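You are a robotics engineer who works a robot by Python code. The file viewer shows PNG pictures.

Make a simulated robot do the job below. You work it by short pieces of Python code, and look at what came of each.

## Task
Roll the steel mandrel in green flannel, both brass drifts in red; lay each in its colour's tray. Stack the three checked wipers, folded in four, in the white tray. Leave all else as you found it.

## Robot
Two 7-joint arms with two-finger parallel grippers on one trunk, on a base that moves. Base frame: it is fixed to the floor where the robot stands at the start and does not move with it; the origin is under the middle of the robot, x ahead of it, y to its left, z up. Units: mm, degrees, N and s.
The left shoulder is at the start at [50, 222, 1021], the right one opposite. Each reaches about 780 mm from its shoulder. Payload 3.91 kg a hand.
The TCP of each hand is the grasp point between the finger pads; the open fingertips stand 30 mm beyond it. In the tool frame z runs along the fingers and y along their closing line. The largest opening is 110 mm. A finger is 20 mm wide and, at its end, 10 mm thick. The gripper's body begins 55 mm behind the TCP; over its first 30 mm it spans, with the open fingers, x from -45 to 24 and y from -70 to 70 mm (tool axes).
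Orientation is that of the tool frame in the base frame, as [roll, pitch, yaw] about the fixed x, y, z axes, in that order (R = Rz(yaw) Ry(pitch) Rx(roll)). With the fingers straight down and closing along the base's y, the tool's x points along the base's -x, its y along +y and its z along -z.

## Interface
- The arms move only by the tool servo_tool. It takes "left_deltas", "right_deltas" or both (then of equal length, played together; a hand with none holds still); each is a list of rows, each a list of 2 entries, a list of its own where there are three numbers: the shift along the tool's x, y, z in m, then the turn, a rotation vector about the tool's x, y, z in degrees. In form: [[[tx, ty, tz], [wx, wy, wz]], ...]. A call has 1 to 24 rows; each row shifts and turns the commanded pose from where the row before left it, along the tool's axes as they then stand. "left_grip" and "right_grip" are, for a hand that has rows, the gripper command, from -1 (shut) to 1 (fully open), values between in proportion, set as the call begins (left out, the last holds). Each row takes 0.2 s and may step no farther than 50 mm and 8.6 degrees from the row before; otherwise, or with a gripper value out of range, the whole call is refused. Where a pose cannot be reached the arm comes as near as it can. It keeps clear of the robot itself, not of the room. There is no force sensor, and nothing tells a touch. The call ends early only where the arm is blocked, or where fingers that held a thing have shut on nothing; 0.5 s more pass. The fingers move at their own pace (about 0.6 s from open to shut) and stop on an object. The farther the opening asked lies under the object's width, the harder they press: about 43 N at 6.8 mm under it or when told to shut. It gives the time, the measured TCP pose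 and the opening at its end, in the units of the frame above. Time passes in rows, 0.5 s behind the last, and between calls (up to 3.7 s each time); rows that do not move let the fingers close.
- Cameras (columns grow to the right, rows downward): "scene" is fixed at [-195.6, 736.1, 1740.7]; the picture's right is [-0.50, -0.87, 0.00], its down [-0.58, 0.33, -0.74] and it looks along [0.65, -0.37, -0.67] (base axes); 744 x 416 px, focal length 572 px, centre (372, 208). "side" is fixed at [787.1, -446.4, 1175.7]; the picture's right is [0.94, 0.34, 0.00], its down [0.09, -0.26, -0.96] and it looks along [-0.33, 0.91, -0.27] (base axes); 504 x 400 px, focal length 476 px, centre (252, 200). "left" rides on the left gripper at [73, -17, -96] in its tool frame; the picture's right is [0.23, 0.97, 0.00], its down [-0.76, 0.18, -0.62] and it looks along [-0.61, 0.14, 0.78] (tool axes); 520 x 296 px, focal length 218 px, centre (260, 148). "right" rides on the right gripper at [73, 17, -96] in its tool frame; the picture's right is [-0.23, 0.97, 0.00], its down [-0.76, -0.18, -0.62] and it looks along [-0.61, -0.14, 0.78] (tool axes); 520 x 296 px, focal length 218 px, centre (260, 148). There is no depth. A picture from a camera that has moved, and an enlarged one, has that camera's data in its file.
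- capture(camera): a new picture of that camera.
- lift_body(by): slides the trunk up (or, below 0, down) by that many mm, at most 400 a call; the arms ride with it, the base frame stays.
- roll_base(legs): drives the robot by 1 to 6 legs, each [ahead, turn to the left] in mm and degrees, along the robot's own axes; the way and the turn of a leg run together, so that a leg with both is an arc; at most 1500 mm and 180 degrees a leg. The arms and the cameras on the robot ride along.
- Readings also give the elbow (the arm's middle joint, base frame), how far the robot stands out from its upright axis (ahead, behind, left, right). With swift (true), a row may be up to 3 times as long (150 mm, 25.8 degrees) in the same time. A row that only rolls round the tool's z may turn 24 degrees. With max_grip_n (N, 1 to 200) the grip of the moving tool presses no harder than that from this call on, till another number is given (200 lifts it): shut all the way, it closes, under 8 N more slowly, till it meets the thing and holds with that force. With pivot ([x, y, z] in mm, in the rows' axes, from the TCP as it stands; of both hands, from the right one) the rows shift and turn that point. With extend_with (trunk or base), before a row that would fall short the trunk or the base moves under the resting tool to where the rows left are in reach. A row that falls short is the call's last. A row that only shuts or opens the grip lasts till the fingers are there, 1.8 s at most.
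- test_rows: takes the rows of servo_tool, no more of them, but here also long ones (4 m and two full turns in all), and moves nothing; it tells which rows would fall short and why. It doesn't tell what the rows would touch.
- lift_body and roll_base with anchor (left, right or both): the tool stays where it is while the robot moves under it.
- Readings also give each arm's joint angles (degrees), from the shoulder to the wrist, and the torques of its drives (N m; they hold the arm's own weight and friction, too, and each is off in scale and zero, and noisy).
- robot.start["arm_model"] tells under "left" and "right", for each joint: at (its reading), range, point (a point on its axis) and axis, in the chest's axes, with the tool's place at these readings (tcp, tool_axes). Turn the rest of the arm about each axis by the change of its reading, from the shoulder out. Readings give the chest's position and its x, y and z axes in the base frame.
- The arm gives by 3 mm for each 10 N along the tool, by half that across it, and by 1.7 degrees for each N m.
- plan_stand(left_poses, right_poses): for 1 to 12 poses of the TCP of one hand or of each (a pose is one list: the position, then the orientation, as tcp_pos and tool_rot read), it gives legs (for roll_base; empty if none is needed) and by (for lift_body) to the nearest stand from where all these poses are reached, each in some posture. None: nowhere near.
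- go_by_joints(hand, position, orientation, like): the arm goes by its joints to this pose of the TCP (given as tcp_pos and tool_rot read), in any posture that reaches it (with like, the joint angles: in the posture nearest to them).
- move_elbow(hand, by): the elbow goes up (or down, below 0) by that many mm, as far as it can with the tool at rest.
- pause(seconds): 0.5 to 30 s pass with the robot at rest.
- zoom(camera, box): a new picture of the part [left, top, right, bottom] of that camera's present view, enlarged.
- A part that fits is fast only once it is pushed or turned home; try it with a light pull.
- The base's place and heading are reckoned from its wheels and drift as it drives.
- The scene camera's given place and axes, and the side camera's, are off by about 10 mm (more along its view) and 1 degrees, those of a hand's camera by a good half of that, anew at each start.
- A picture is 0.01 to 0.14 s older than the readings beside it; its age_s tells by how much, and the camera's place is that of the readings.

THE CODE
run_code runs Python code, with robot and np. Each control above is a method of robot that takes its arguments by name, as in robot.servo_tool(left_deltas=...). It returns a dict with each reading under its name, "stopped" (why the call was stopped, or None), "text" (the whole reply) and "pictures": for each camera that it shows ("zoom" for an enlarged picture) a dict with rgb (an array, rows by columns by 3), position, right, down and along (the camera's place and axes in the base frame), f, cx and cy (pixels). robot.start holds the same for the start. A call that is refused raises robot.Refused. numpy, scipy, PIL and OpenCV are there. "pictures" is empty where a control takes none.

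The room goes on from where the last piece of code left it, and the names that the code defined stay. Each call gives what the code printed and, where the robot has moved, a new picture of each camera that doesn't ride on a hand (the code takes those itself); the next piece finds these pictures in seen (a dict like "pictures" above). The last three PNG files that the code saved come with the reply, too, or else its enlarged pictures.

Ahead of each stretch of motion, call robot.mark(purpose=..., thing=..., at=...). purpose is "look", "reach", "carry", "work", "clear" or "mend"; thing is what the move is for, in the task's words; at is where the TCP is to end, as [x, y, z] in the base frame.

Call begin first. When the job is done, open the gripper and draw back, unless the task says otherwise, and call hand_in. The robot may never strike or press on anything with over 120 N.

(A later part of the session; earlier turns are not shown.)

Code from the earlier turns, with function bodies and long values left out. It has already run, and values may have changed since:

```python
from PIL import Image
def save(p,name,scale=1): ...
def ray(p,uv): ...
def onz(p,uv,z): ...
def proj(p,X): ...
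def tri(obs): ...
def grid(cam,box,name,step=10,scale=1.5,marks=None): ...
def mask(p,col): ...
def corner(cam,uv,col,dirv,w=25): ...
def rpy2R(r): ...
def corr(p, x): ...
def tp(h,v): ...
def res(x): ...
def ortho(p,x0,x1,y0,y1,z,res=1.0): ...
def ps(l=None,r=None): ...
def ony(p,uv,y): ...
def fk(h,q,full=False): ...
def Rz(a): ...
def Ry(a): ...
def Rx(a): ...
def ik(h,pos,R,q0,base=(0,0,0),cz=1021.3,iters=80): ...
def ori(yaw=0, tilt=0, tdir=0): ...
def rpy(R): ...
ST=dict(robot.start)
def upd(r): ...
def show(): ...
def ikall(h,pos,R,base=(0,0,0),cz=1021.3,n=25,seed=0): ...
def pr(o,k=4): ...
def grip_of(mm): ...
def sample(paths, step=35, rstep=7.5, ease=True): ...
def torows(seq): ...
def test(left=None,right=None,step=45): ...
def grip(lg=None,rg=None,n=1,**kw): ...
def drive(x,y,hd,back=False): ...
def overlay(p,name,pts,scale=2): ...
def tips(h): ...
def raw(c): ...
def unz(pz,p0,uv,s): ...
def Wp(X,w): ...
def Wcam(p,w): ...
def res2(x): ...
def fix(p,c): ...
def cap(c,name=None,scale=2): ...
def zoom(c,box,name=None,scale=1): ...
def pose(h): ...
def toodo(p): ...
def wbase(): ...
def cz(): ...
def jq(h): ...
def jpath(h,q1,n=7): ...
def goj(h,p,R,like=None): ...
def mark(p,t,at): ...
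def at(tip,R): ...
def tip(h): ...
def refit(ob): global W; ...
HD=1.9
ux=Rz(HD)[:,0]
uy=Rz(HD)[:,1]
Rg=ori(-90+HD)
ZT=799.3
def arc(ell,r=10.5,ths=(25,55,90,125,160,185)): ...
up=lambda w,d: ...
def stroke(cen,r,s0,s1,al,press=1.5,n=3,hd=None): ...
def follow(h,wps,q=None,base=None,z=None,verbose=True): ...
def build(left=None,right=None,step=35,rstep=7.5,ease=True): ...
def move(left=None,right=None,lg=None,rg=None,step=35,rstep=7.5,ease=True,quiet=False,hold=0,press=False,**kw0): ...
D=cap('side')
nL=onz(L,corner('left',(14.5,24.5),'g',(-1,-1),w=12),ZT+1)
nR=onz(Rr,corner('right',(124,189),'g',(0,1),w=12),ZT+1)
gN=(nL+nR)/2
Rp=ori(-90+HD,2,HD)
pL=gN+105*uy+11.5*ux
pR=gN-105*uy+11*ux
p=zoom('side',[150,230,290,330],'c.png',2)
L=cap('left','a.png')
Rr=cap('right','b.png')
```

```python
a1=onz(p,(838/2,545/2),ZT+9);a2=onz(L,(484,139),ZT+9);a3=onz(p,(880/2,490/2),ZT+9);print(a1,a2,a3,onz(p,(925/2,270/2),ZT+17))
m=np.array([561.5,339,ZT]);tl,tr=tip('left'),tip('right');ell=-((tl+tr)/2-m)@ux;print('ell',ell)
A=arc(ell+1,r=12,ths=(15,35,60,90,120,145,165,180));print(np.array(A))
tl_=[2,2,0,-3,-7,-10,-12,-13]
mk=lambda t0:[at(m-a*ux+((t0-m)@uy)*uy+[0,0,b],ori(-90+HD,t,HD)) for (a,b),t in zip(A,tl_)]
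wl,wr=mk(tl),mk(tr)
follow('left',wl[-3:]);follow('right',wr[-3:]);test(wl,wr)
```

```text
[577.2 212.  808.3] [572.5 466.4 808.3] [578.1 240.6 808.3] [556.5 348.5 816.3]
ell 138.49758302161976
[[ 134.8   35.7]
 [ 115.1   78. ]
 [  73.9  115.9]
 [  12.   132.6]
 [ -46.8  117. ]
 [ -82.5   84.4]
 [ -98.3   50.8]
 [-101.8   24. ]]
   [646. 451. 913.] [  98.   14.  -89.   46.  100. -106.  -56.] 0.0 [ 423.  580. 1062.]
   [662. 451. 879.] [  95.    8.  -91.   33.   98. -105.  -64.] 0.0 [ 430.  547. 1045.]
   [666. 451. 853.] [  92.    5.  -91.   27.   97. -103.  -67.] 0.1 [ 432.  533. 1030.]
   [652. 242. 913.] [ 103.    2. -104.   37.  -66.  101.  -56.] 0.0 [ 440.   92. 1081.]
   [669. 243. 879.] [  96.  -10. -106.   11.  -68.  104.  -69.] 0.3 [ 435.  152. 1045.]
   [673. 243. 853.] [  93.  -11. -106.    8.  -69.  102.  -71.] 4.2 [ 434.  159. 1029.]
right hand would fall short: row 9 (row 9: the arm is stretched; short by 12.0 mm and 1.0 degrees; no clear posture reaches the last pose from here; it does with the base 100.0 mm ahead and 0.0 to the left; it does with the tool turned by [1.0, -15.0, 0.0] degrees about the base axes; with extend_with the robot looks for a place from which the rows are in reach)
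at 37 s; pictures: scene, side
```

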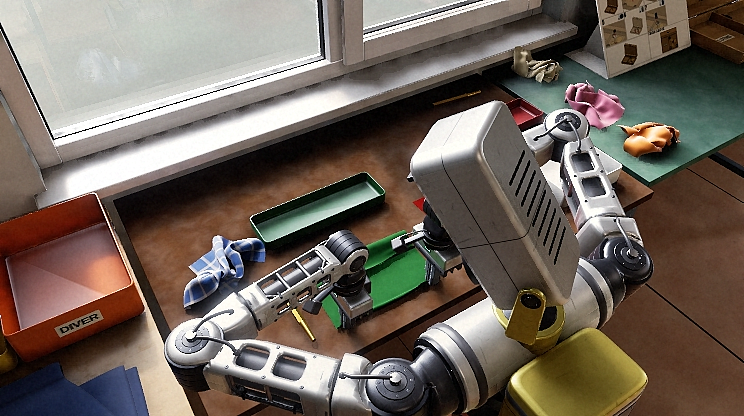

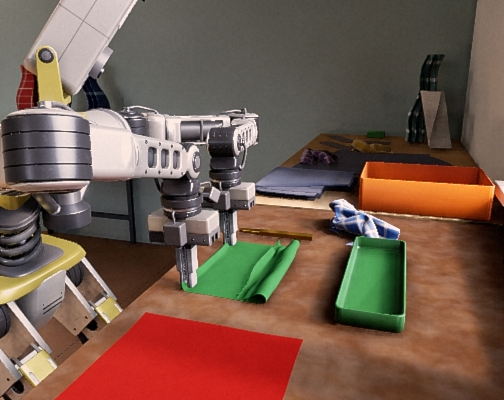

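```python
m=np.array([562.5,339,ZT])
A=arc(140.5,r=12,ths=(15,35,60,90,120,145,162,174));print(np.array(A))
tl_=[2,2,1,0,-1,-2,-2,-2]
wl,wr=mk(tl),mk(tr)
move(wl,wr,step=28)
zoom('side',[220,220,360,330],'c.png',2);cap('left','a.png');cap('right','b.png')
```

```text
[[ 135.8   36. ]
 [ 116.    78.6]
 [  74.4  116.8]
 [  12.   133.7]
 [ -47.3  117.9]
 [ -83.3   85. ]
 [ -97.6   56.3]
 [-102.2   34.8]]
left tip [660.9 450.3 835.2] err [-0.5 -1.   1.1] rot err 0.6 open 2.0 q [ 94.  18. -90.  55.  93. -94. -53.] el [420.0, 597.9, 1039.0]
right tip [668.1 243.6 834.6] err [0.  0.6 0.5] rot err 0.4 open 2.0 q [  98.    7. -100.   47.  -77.   90.  -51.] el [446.0, 65.0, 1057.0]
at 41 s; pictures: scene, side, c.png, a.png, b.png
```

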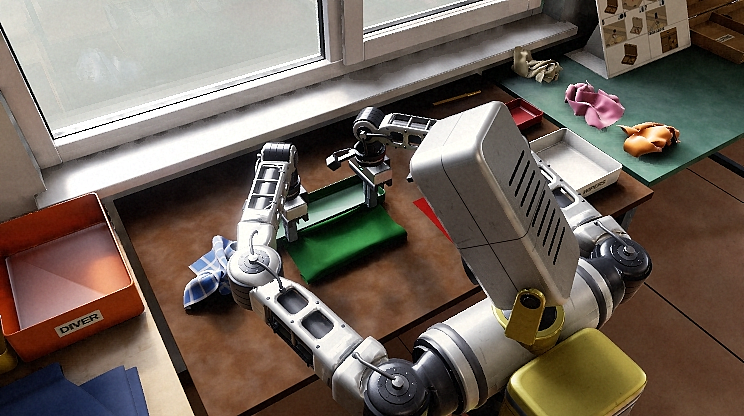

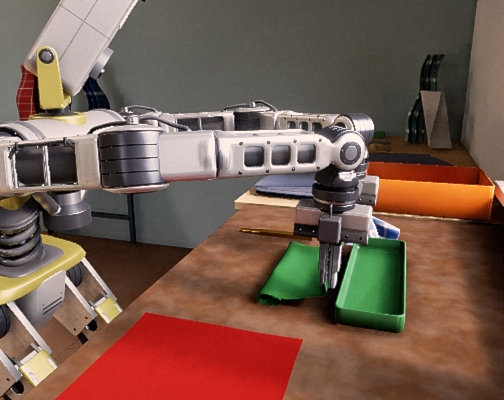

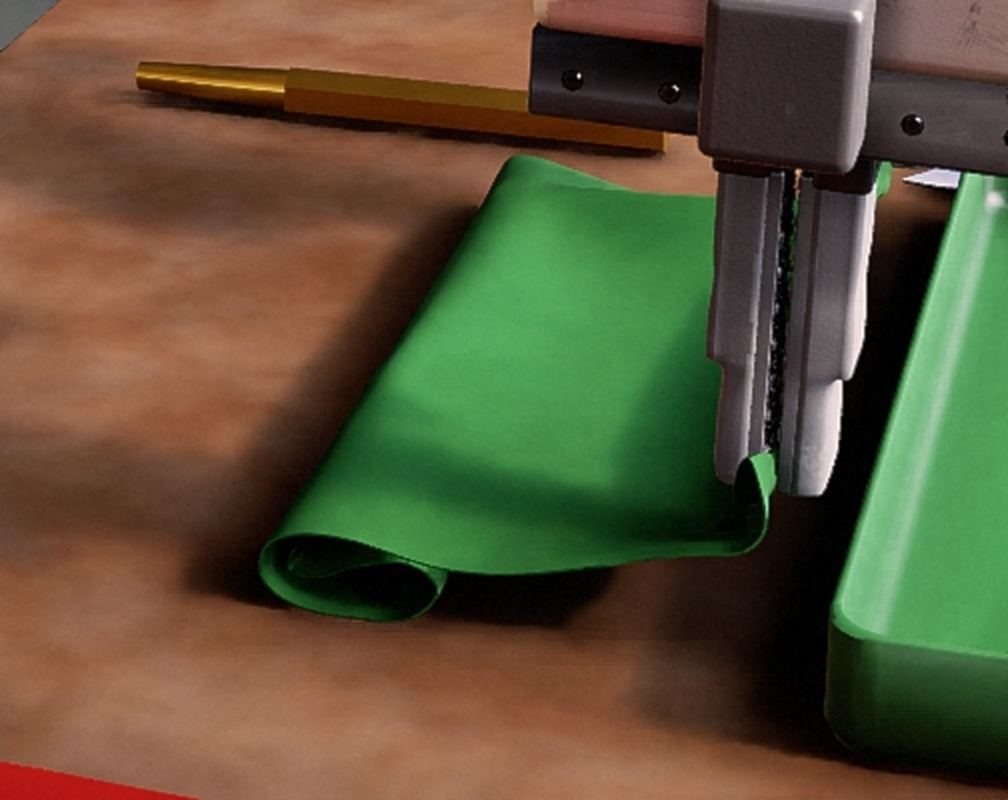

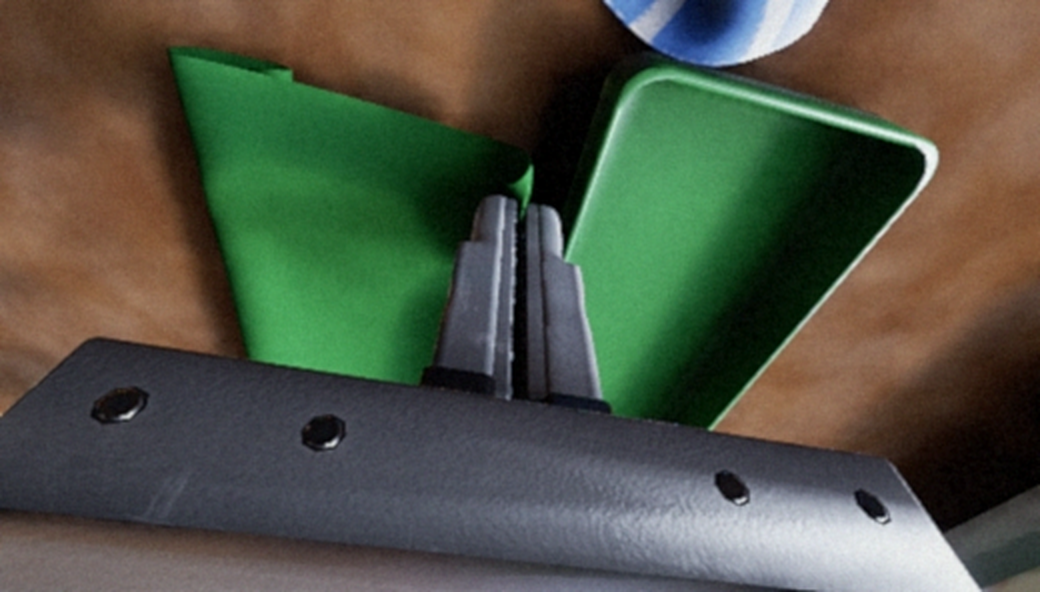

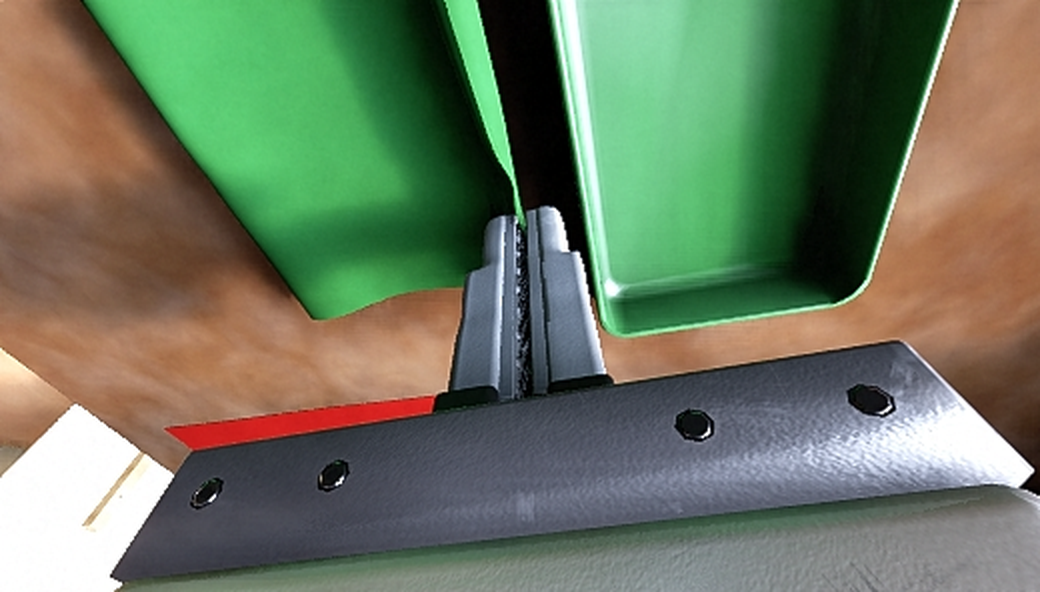

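```python
p=zoom('side',[245,275,305,320]);a=p['rgb'].astype(float);a=(255*(a/255)**.55).astype(np.uint8);Image.fromarray(a).resize((1008,800),Image.LANCZOS).save('a.png')
p2=zoom('side',[220,220,360,330])
for uv,z in [((260,568),12),((445,580),12),((385,620),0),((340,420),15),((480,205),15),((510,160),20)]: print(uv,onz(p2,(uv[0]/2,uv[1]/2),ZT+z))
zoom('scene',[270,190,430,300],'b.png',2)
L=zoom('left',[60,0,220,90]);a=L['rgb'].astype(float);a=(255*(a/255)**.55).astype(np.uint8);Image.fromarray(a).resize((1040,592),Image.LANCZOS).save('c.png')
```

```text
(260, 568) [561.5 206.9 811.3]
(445, 580) [602.  215.2 811.3]
(385, 620) [588.4 214.6 799.3]
(340, 420) [556.6 279.8 814.3]
(480, 205) [550.4 427.  814.3]
(510, 160) [552.4 451.5 819.3]
at 41 s; pictures: a.png, b.png, c.png
```

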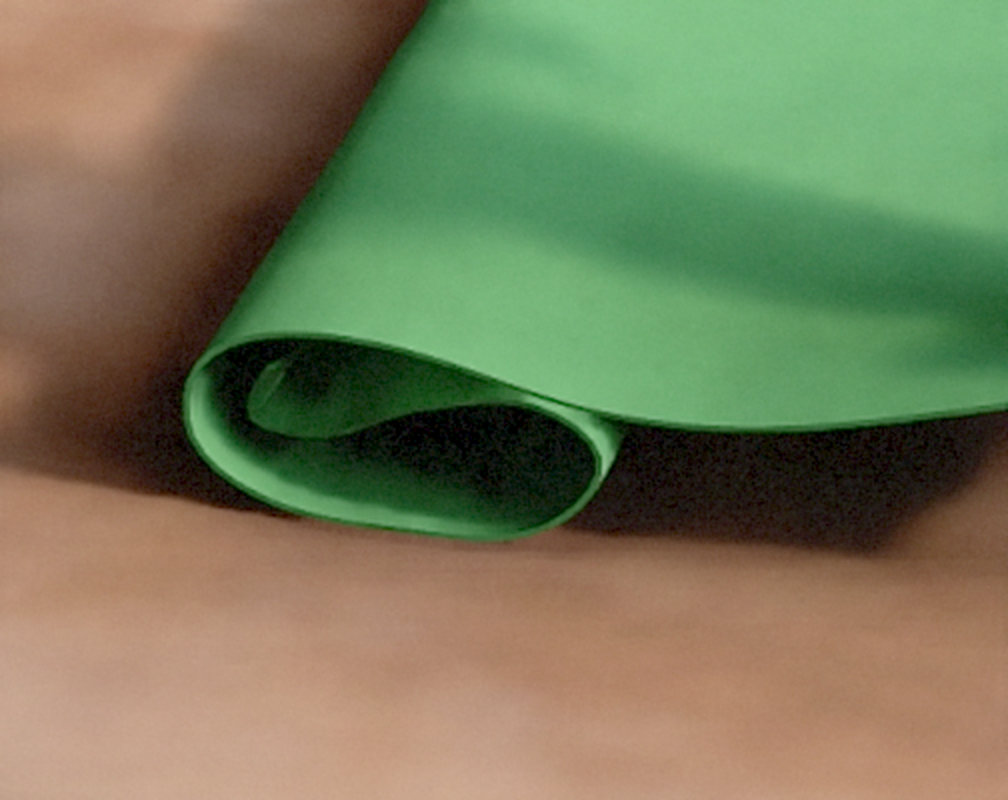

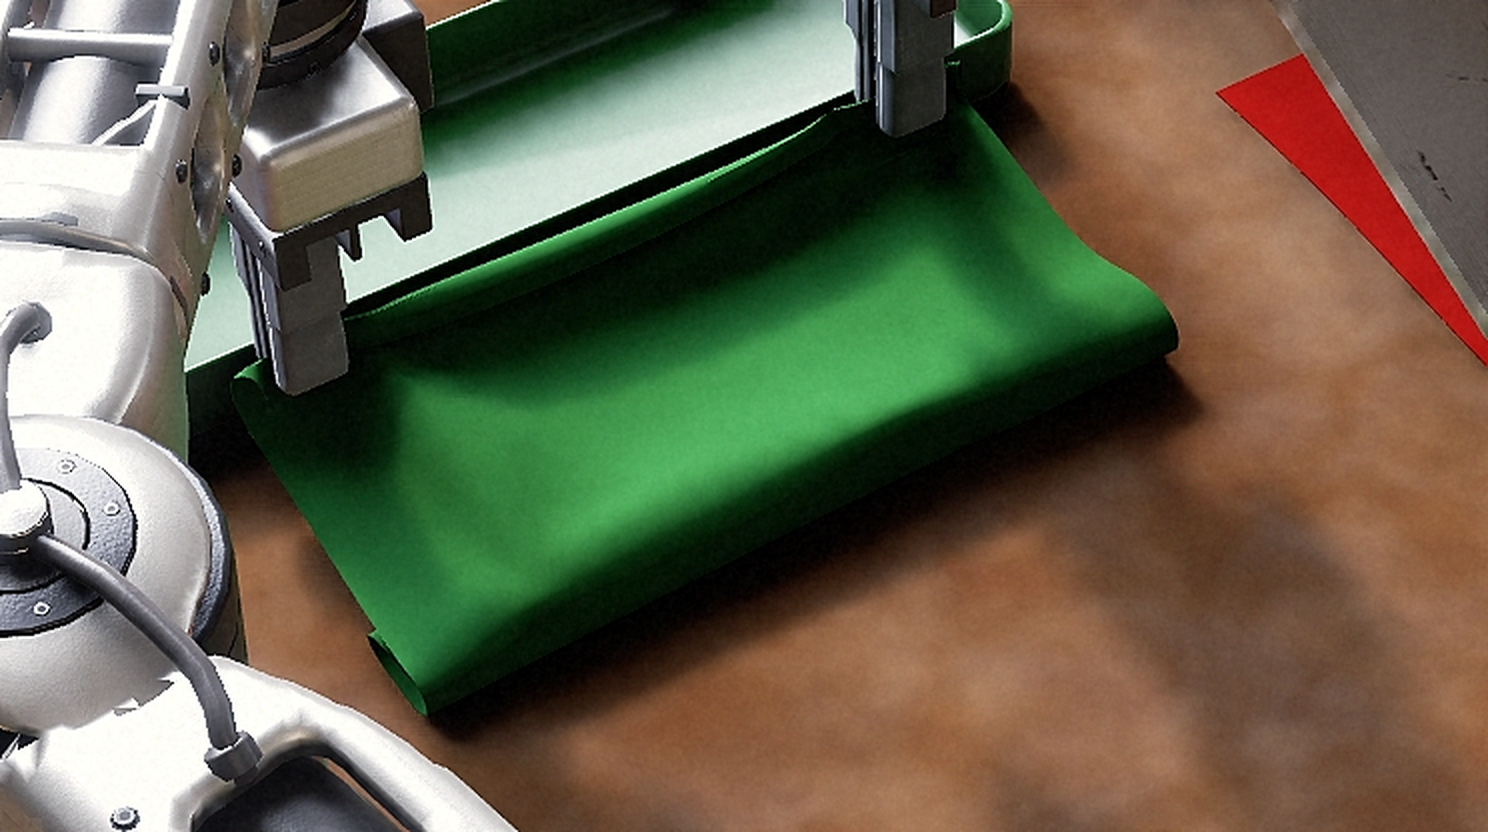

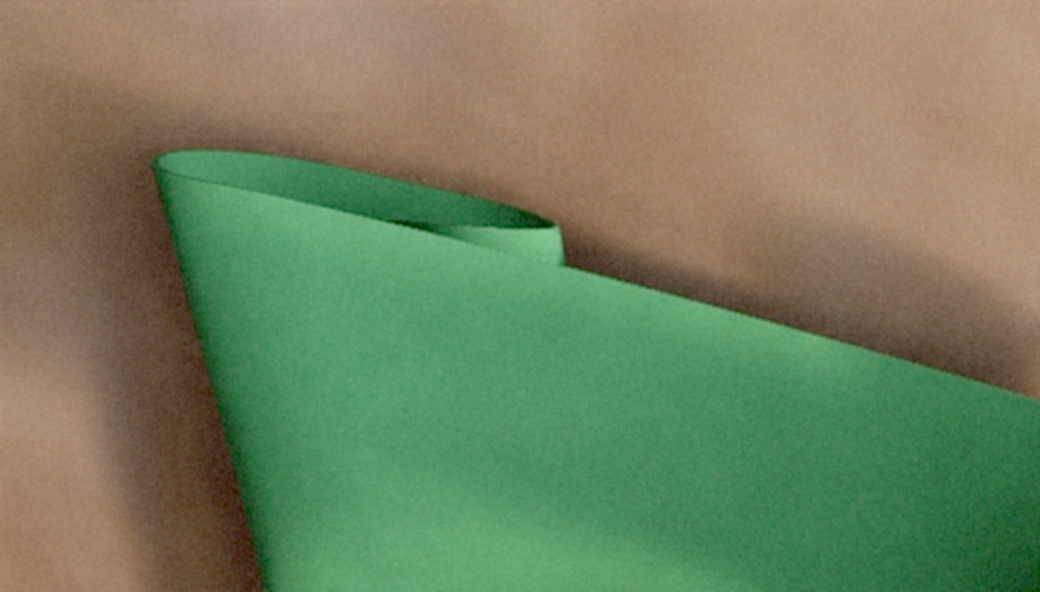

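```python
tl,tr=tip('left'),tip('right');R5=ori(-90+HD,5,HD)
def gam(p,name,g=.55,s=2):
    a=(255*(p['rgb'].astype(float)/255)**g).astype(np.uint8);Image.fromarray(a).resize((int(a.shape[1]*s),int(a.shape[0]*s)),Image.LANCZOS).save(name)
move([at(tl+20*ux+[0,0,5],R5)],[at(tr+20*ux+[0,0,5],R5)],step=8)
p=zoom('side',[245,275,305,320]);gam(p,'a.png');zoom('scene',[270,190,430,300],'b.png',2)
```

```text
left tip [680.8 450.7 840.3] err [ 0.2 -0.2  0.1] rot err 0.4 open 2.0 q [ 94.  19. -90.  57.  90. -90. -52.] el [419.0, 601.0, 1041.0]
right tip [688.2 244.2 839.9] err [ 0.4 -0.   0.3] rot err 0.5 open 2.0 q [  99.    7. -101.   49.  -80.   85.  -49.] el [445.0, 61.0, 1062.0]
at 42 s; pictures: scene, side, a.png, b.png
```

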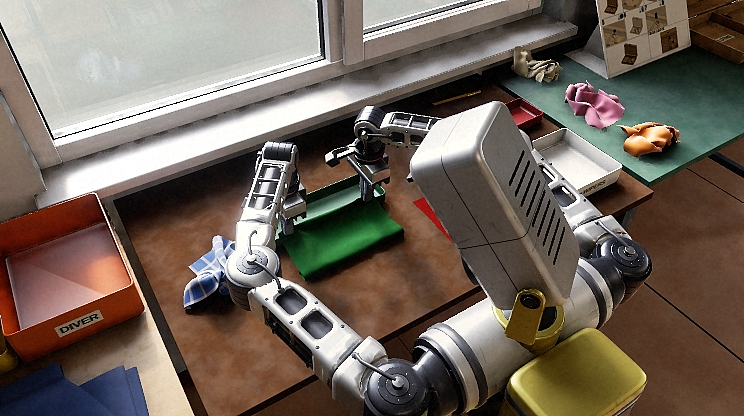

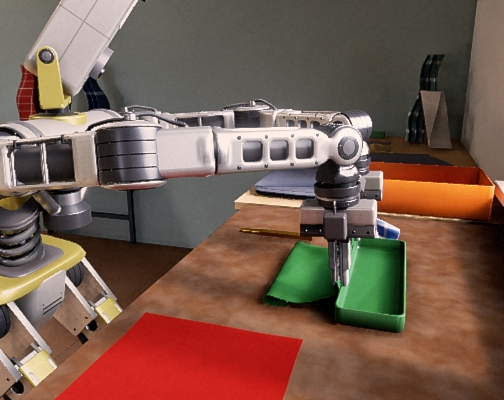

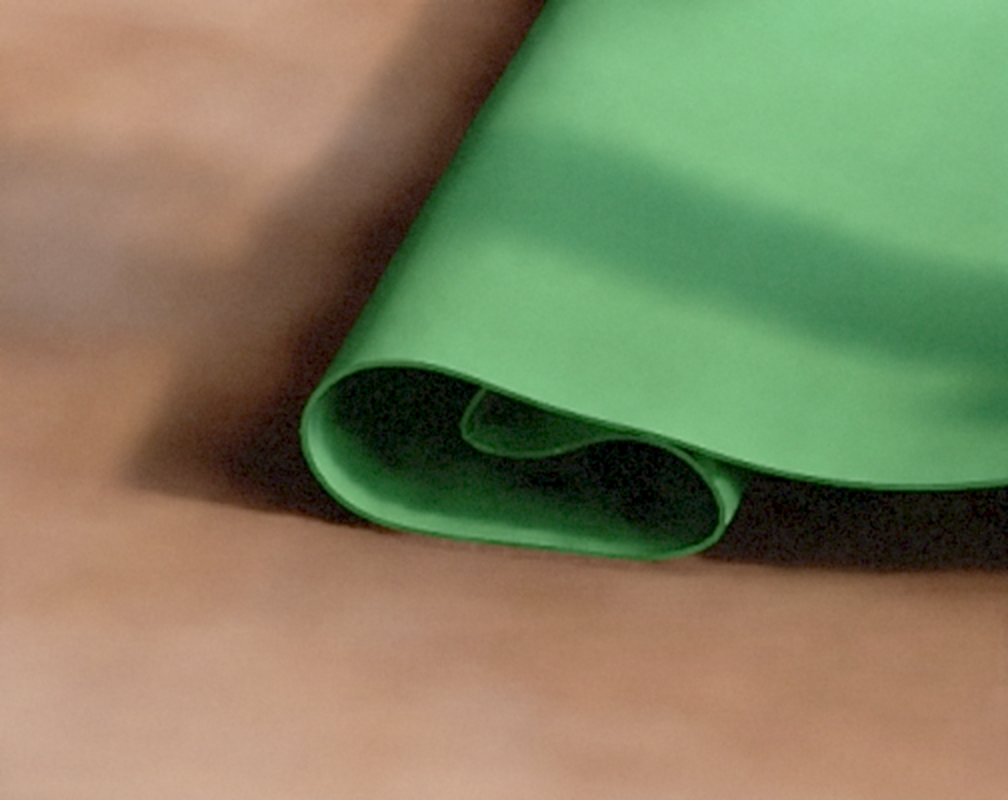

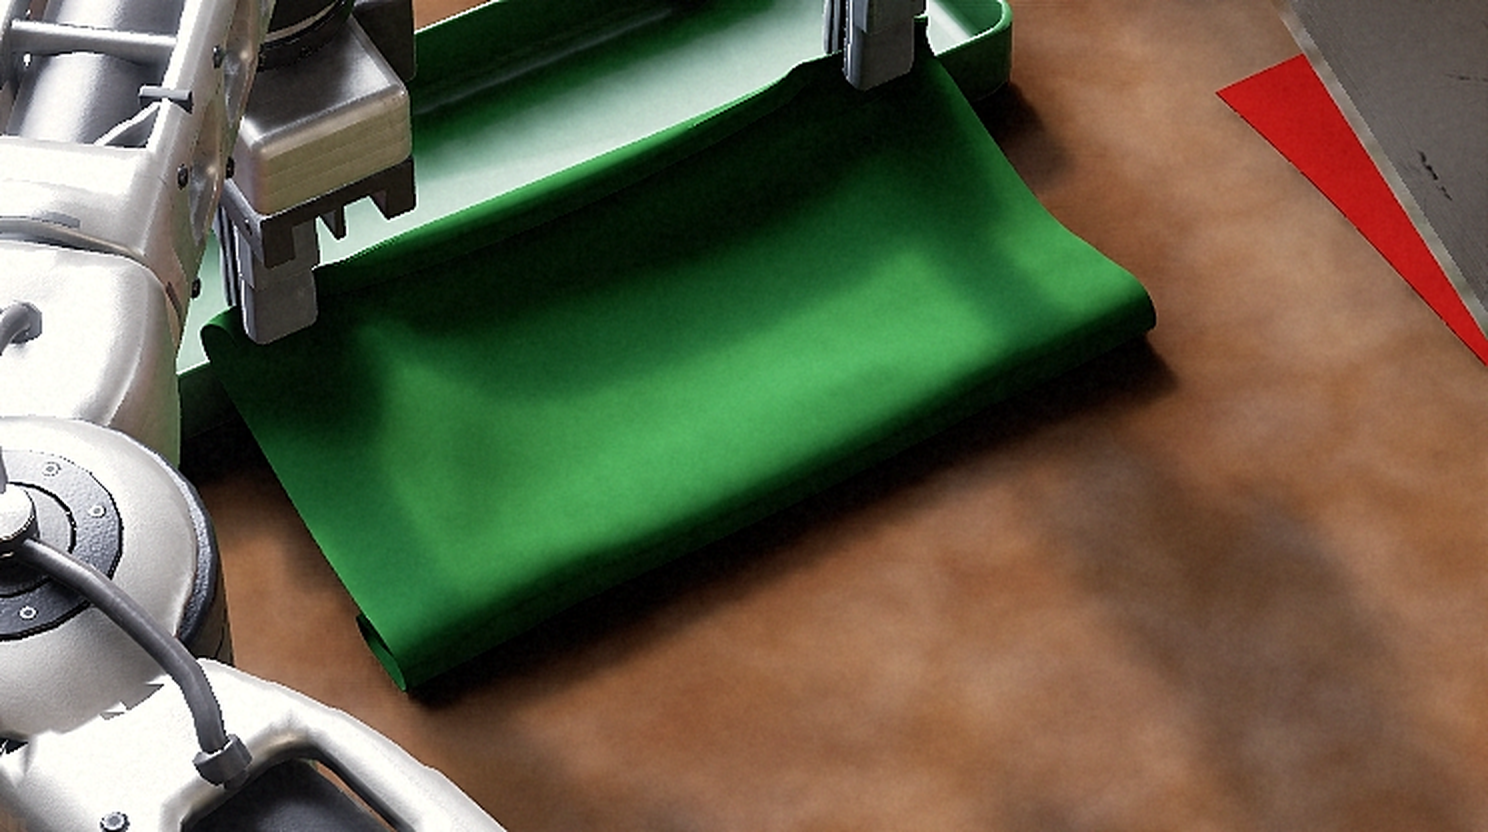

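```python
tl,tr=tip('left'),tip('right')
bc=np.array([588.5,340,ZT])
mark('reach','green flannel roll',bc+[0,0,33])
move(left=[at(tl+3*ux+[0,0,8],R5),at(tl+[0,0,35],R5)],right=[at(tr+3*ux+[0,0,8],R5),at(tr+[0,0,35],R5)],lg=20,rg=20,step=12,quiet=True,ease=False)
move(left=[at(tl-30*ux-40*uy+[0,0,42],Rg),at(bc+[0,0,62],Rg)],right=[at(tr-70*ux-90*uy+[0,0,90],Rg),((450,20,1000),Rg)],lg=54,step=40)
p=zoom('side',[245,275,305,320]);gam(p,'a.png');zoom('side',[220,220,360,330],'b.png',2);L=cap('left','c.png')
```

```text
left tip [589.3 339.3 861.3] err [ 0.8 -0.6  0. ] rot err 0.2 open 53.9 q [ 96.  13. -87.  74.  95. -96. -29.] el [425.0, 573.0, 1052.0]
right tip [449.4  19.7 969.9] err [-0.7 -0.4 -0.1] rot err 0.4 open 19.8 q [124.  67. -96. 115. -66. 107. -39.] el [273.0, -192.0, 1095.0]
at 45 s; pictures: scene, side, a.png, b.png, c.png
```

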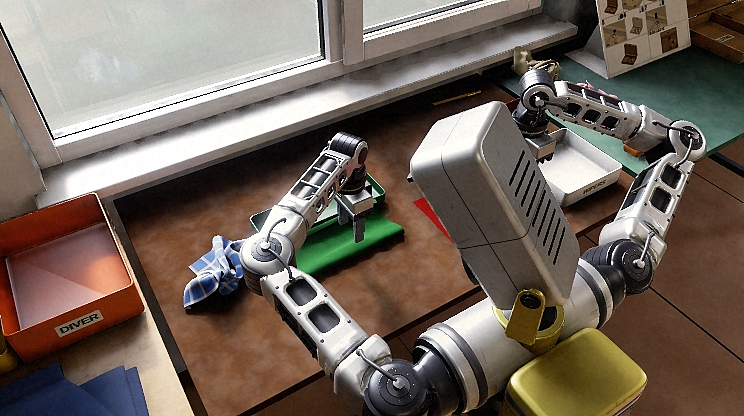

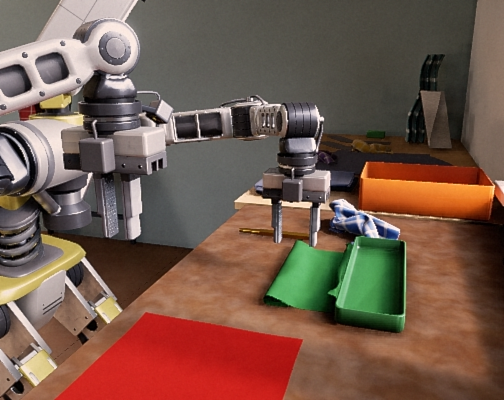

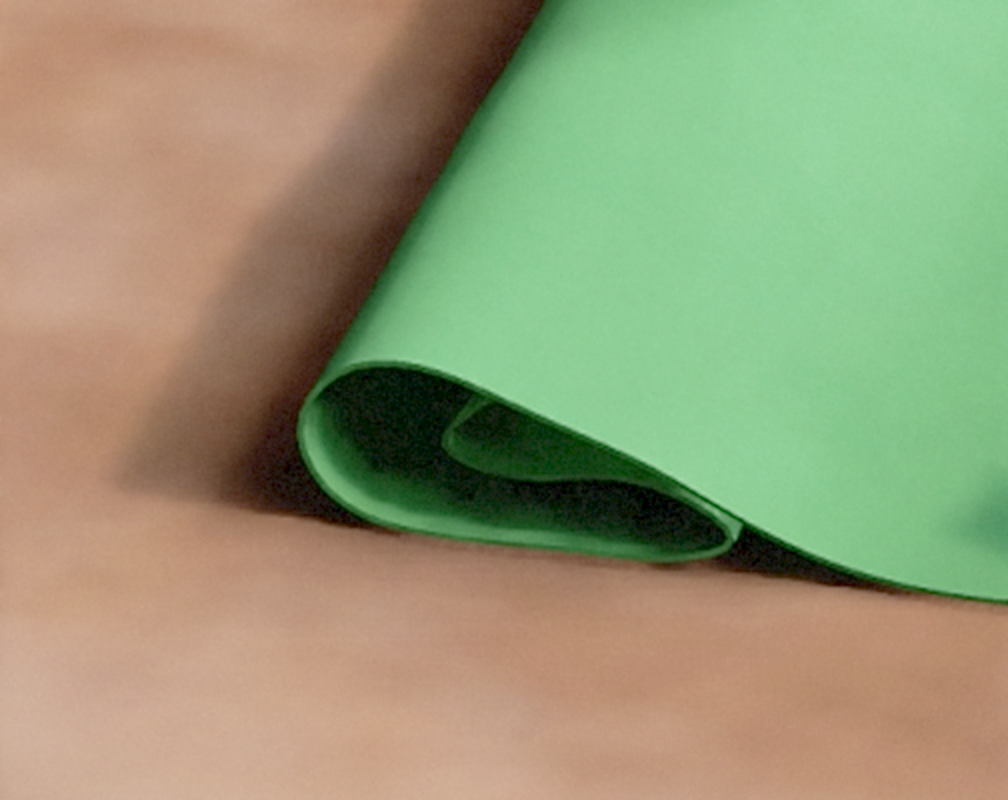

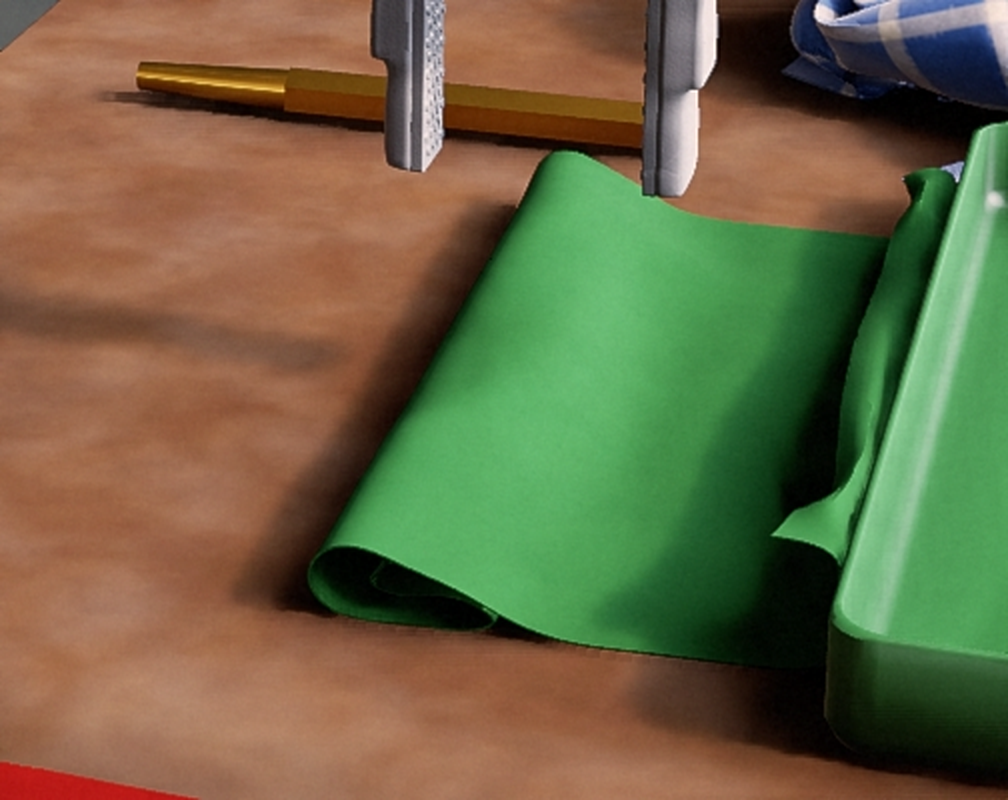

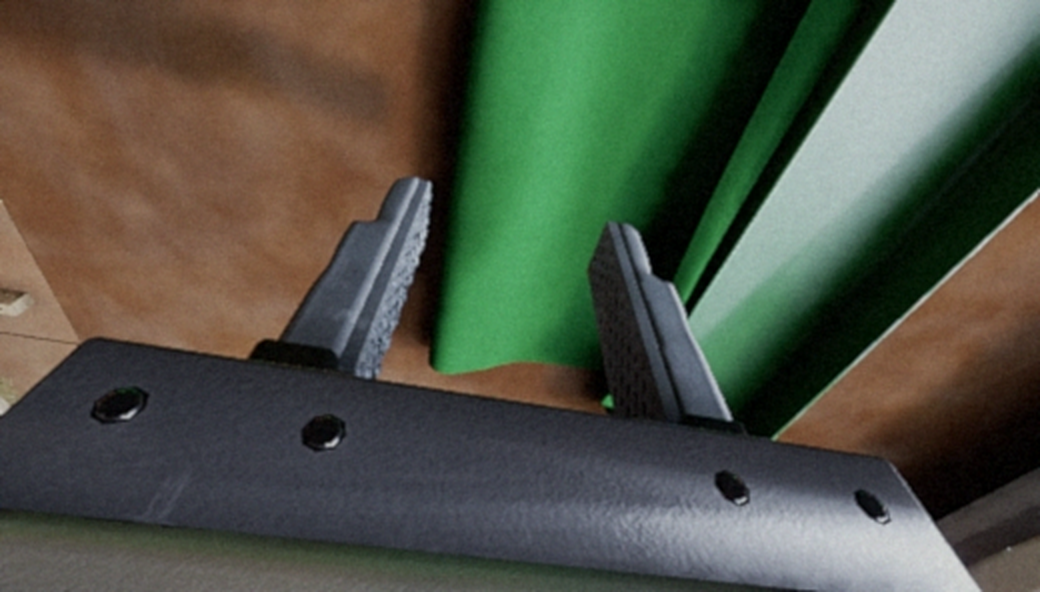

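```python
print([onz(L,uv,ZT+13) for uv in [(238,1),(226,100),(216,175)]],[onz(L,uv,ZT+18) for uv in [(293,5),(272,100)]])
bc=np.array([591,340,ZT])
move(left=[at(bc+[0,0,25],Rg),at(bc+[0,0,3.2],Rg)],step=16,press=True)
p=zoom('side',[245,275,305,320]);gam(p,'a.png');zoom('side',[220,220,360,330],'b.png',2);L=cap('left','c.png')
```

```text
[array([562.5, 390.7, 812.3]), array([566.7, 319.1, 812.3]), array([571.2, 225.3, 812.3])] [array([597. , 398.4, 817.3]), array([603.6, 331.9, 817.3])]
left tip [590.9 339.8 802.4] err [-0.  -0.1 -0.1] rot err 0.3 open 53.9 q [ 91.  14. -91.  75.  91. -90. -29.] el [426.0, 575.0, 1024.0]
at 47 s; pictures: scene, side, a.png, b.png, c.png
```

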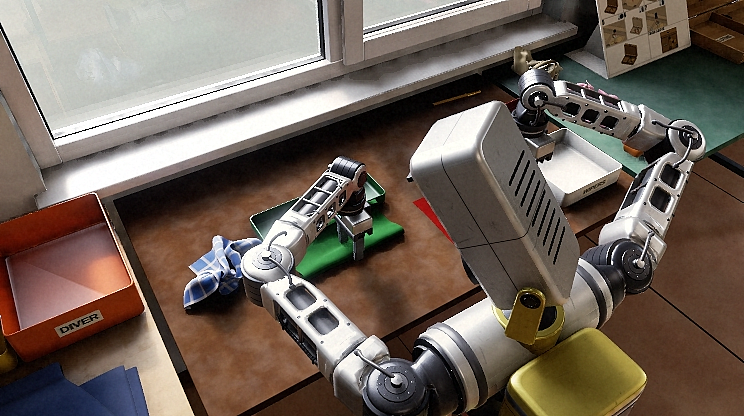

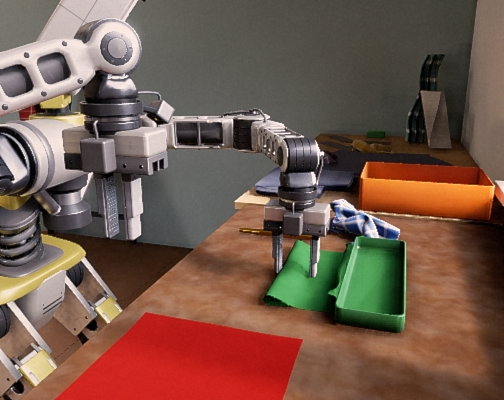

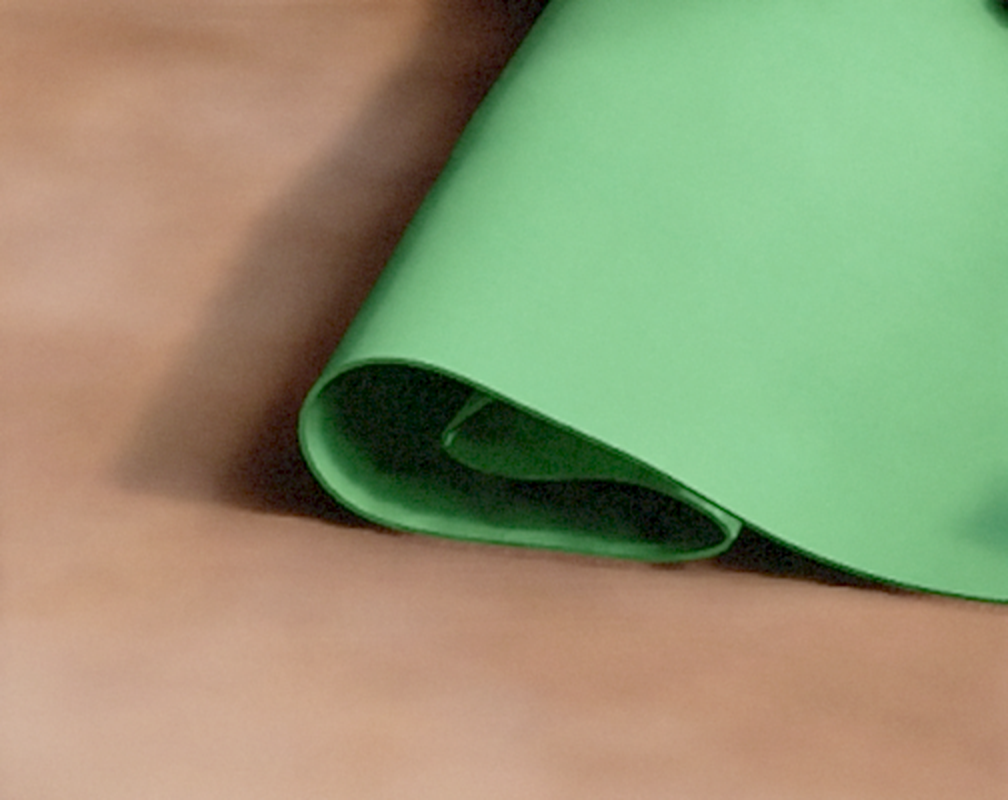

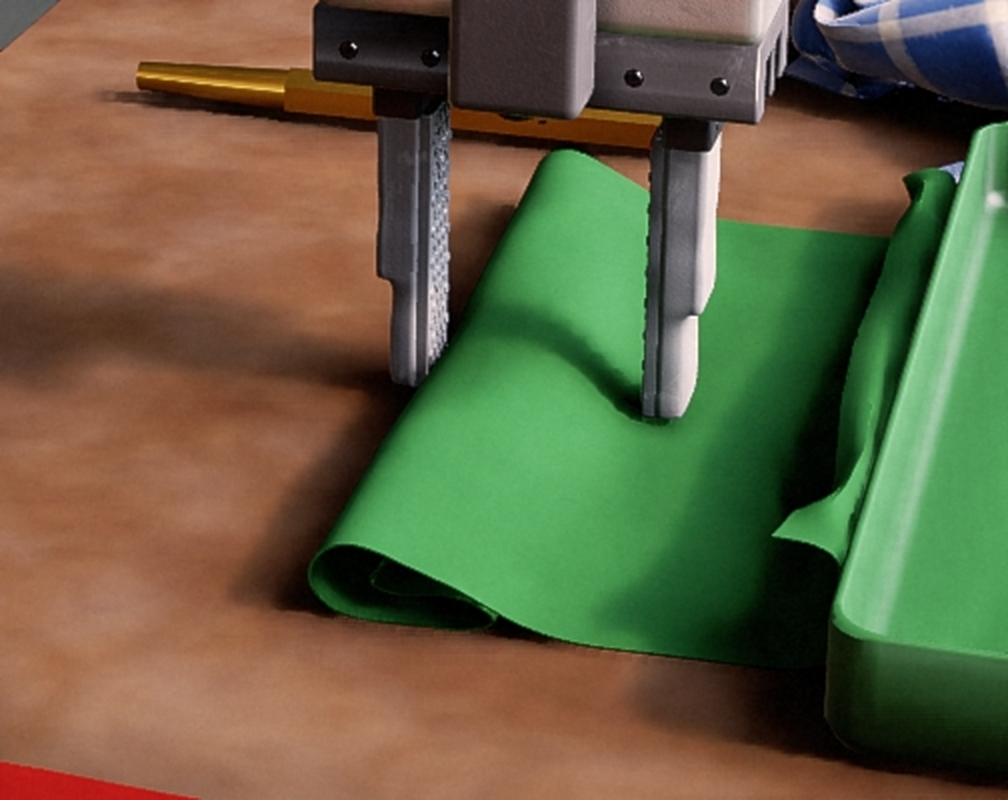

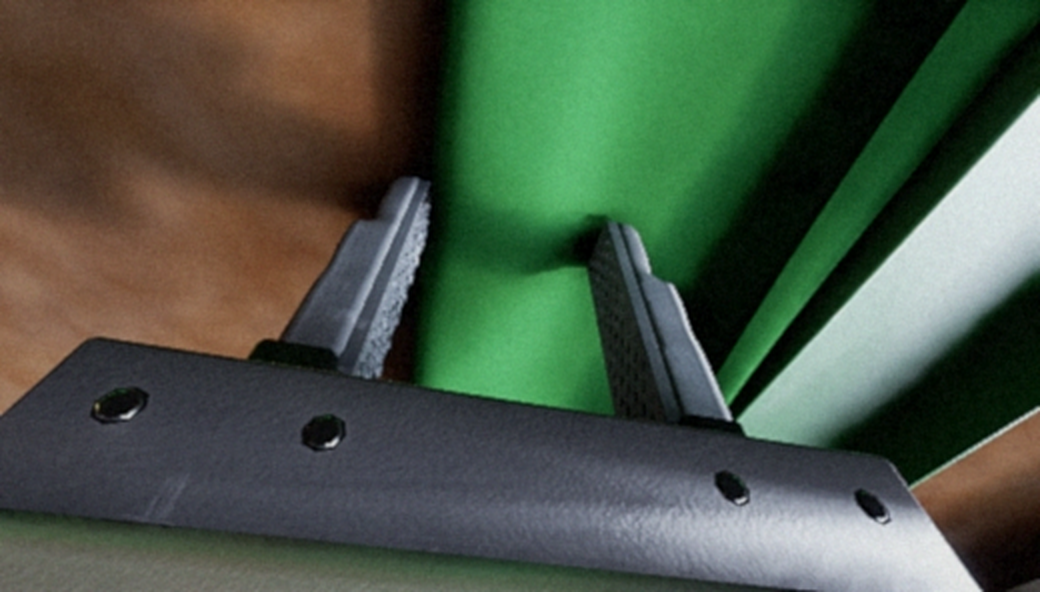

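```python
grip(lg=0,max_grip_n=25)
p=zoom('side',[245,275,305,320]);gam(p,'a.png');zoom('side',[220,220,360,330],'b.png',2);L=cap('left','c.png')
```

```text
open 16.3 19.8 None
at 49 s; pictures: scene, side, a.png, b.png, c.png
```

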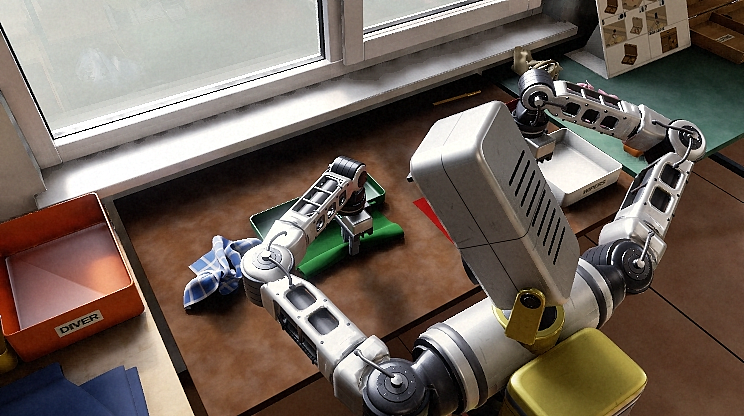

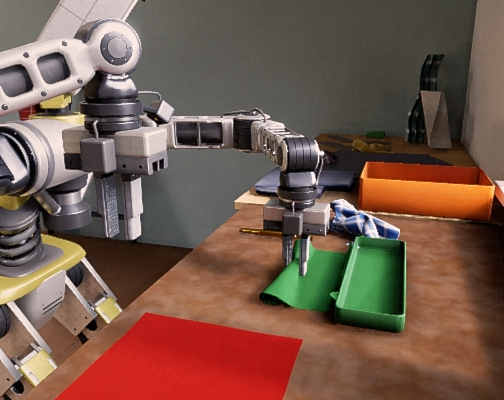

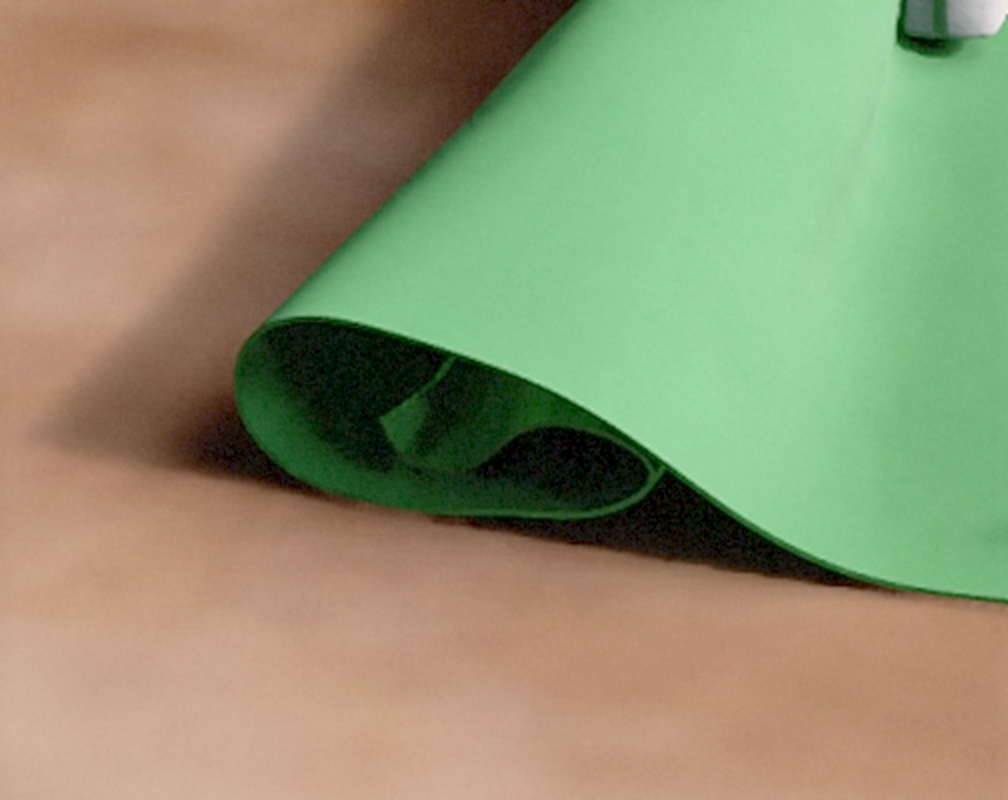

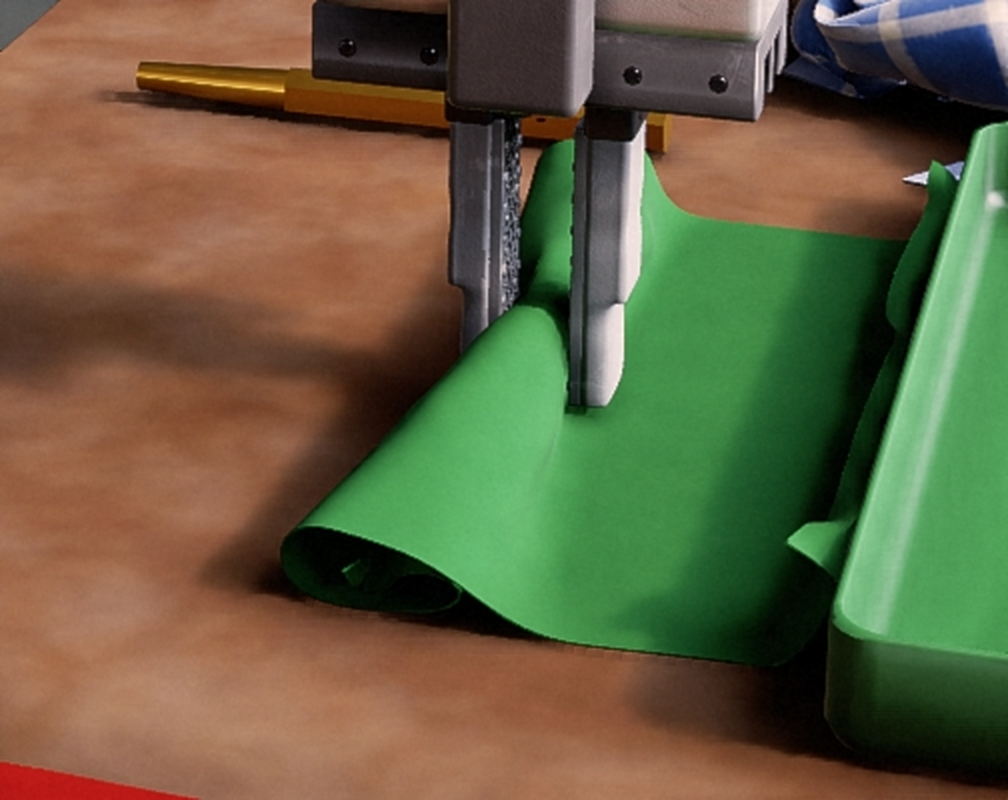

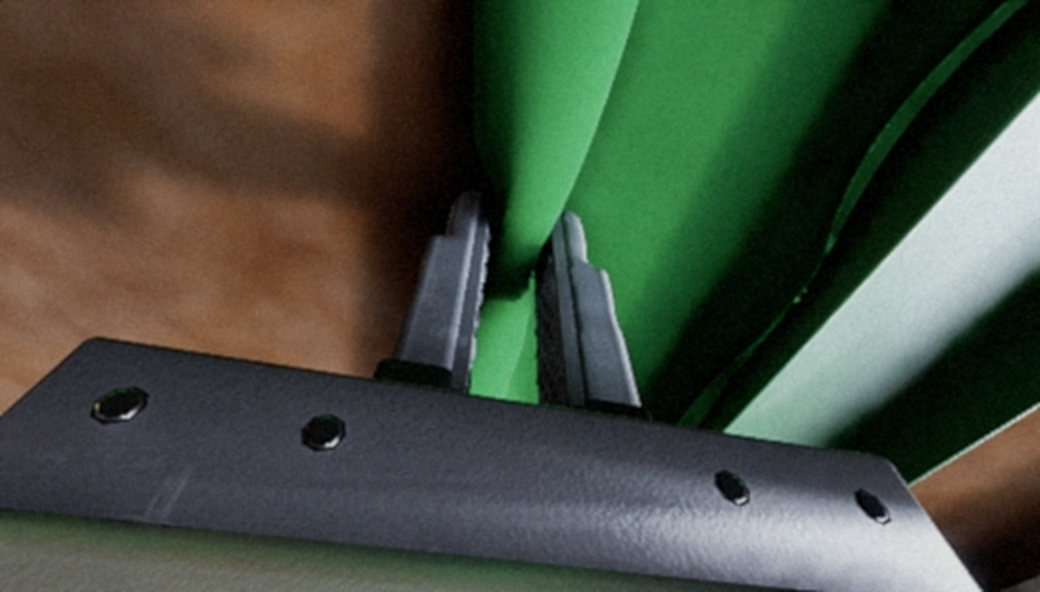

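```python
mark('work','green flannel roll',(615,341,833))
P=lambda x,h,y=340:np.array([x,y+(x-590)*np.tan(np.radians(HD)),ZT+h])
move(left=[at(P(585,30),Rg),at(P(545,90),Rg),at(P(490,125),Rg)],step=25)
zoom('side',[180,160,380,330],'b.png',2)
```

```text
left tip [490.3 335.6 924.5] err [ 0.3 -1.   0.2] rot err 0.2 open 15.4 q [ 103.   20.  -82.   97.  104. -101.  -10.] el [411.0, 605.0, 1085.0]
at 52 s; pictures: scene, side, b.png
```

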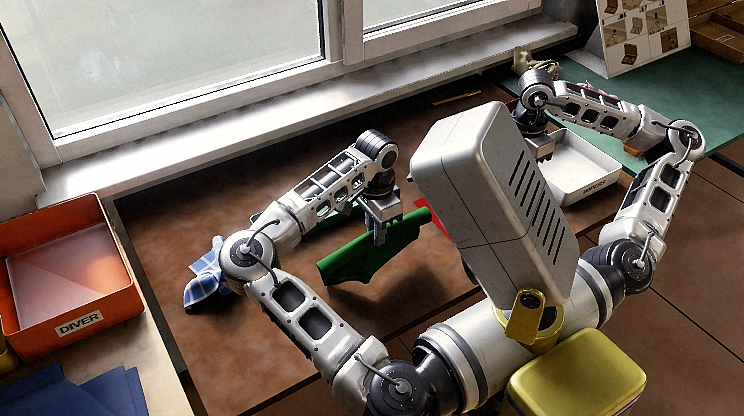

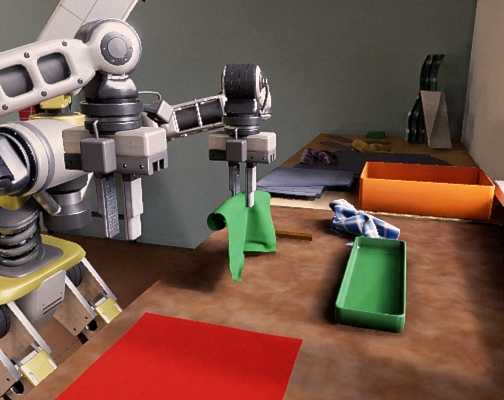

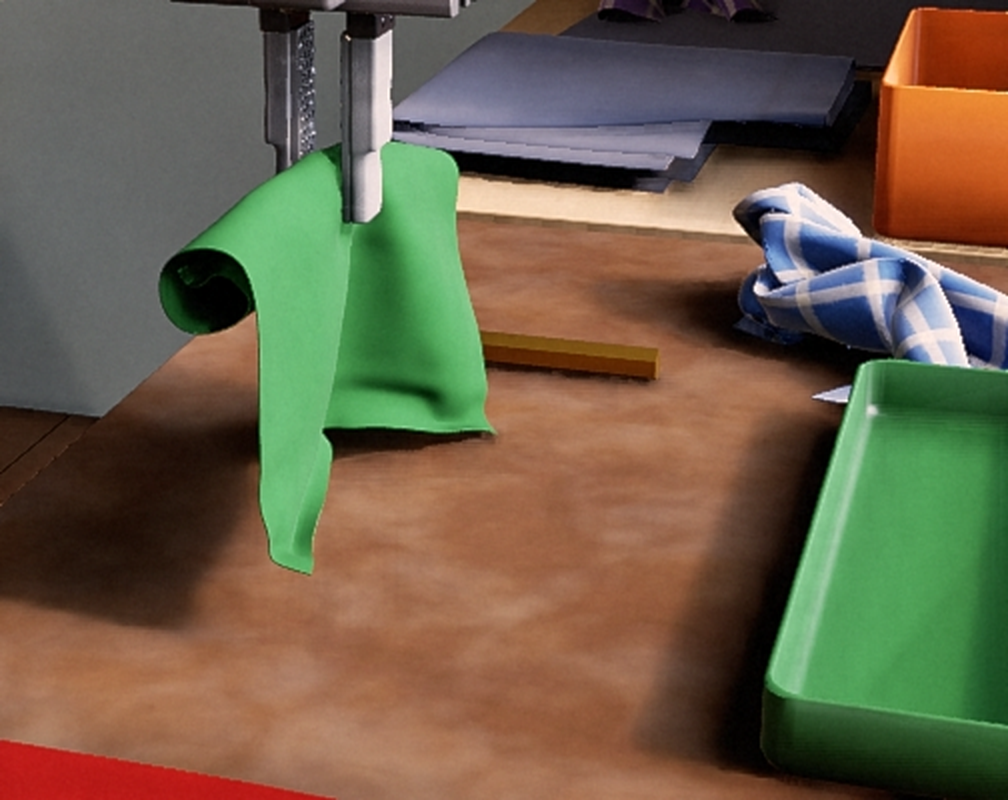

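```python
gam(zoom('scene',[300,180,450,300]),'a.png',.7,2);gam(cap('left'),'b.png',.7,2);gam(zoom('side',[200,185,285,285]),'c.png',.6,2)
print(ST['left_joint torques'])
```

```text
[13.7, 0.46, 5.93, -1.62, -0.07, -0.11, -0.03]
at 52 s; pictures: a.png, b.png, c.png
```

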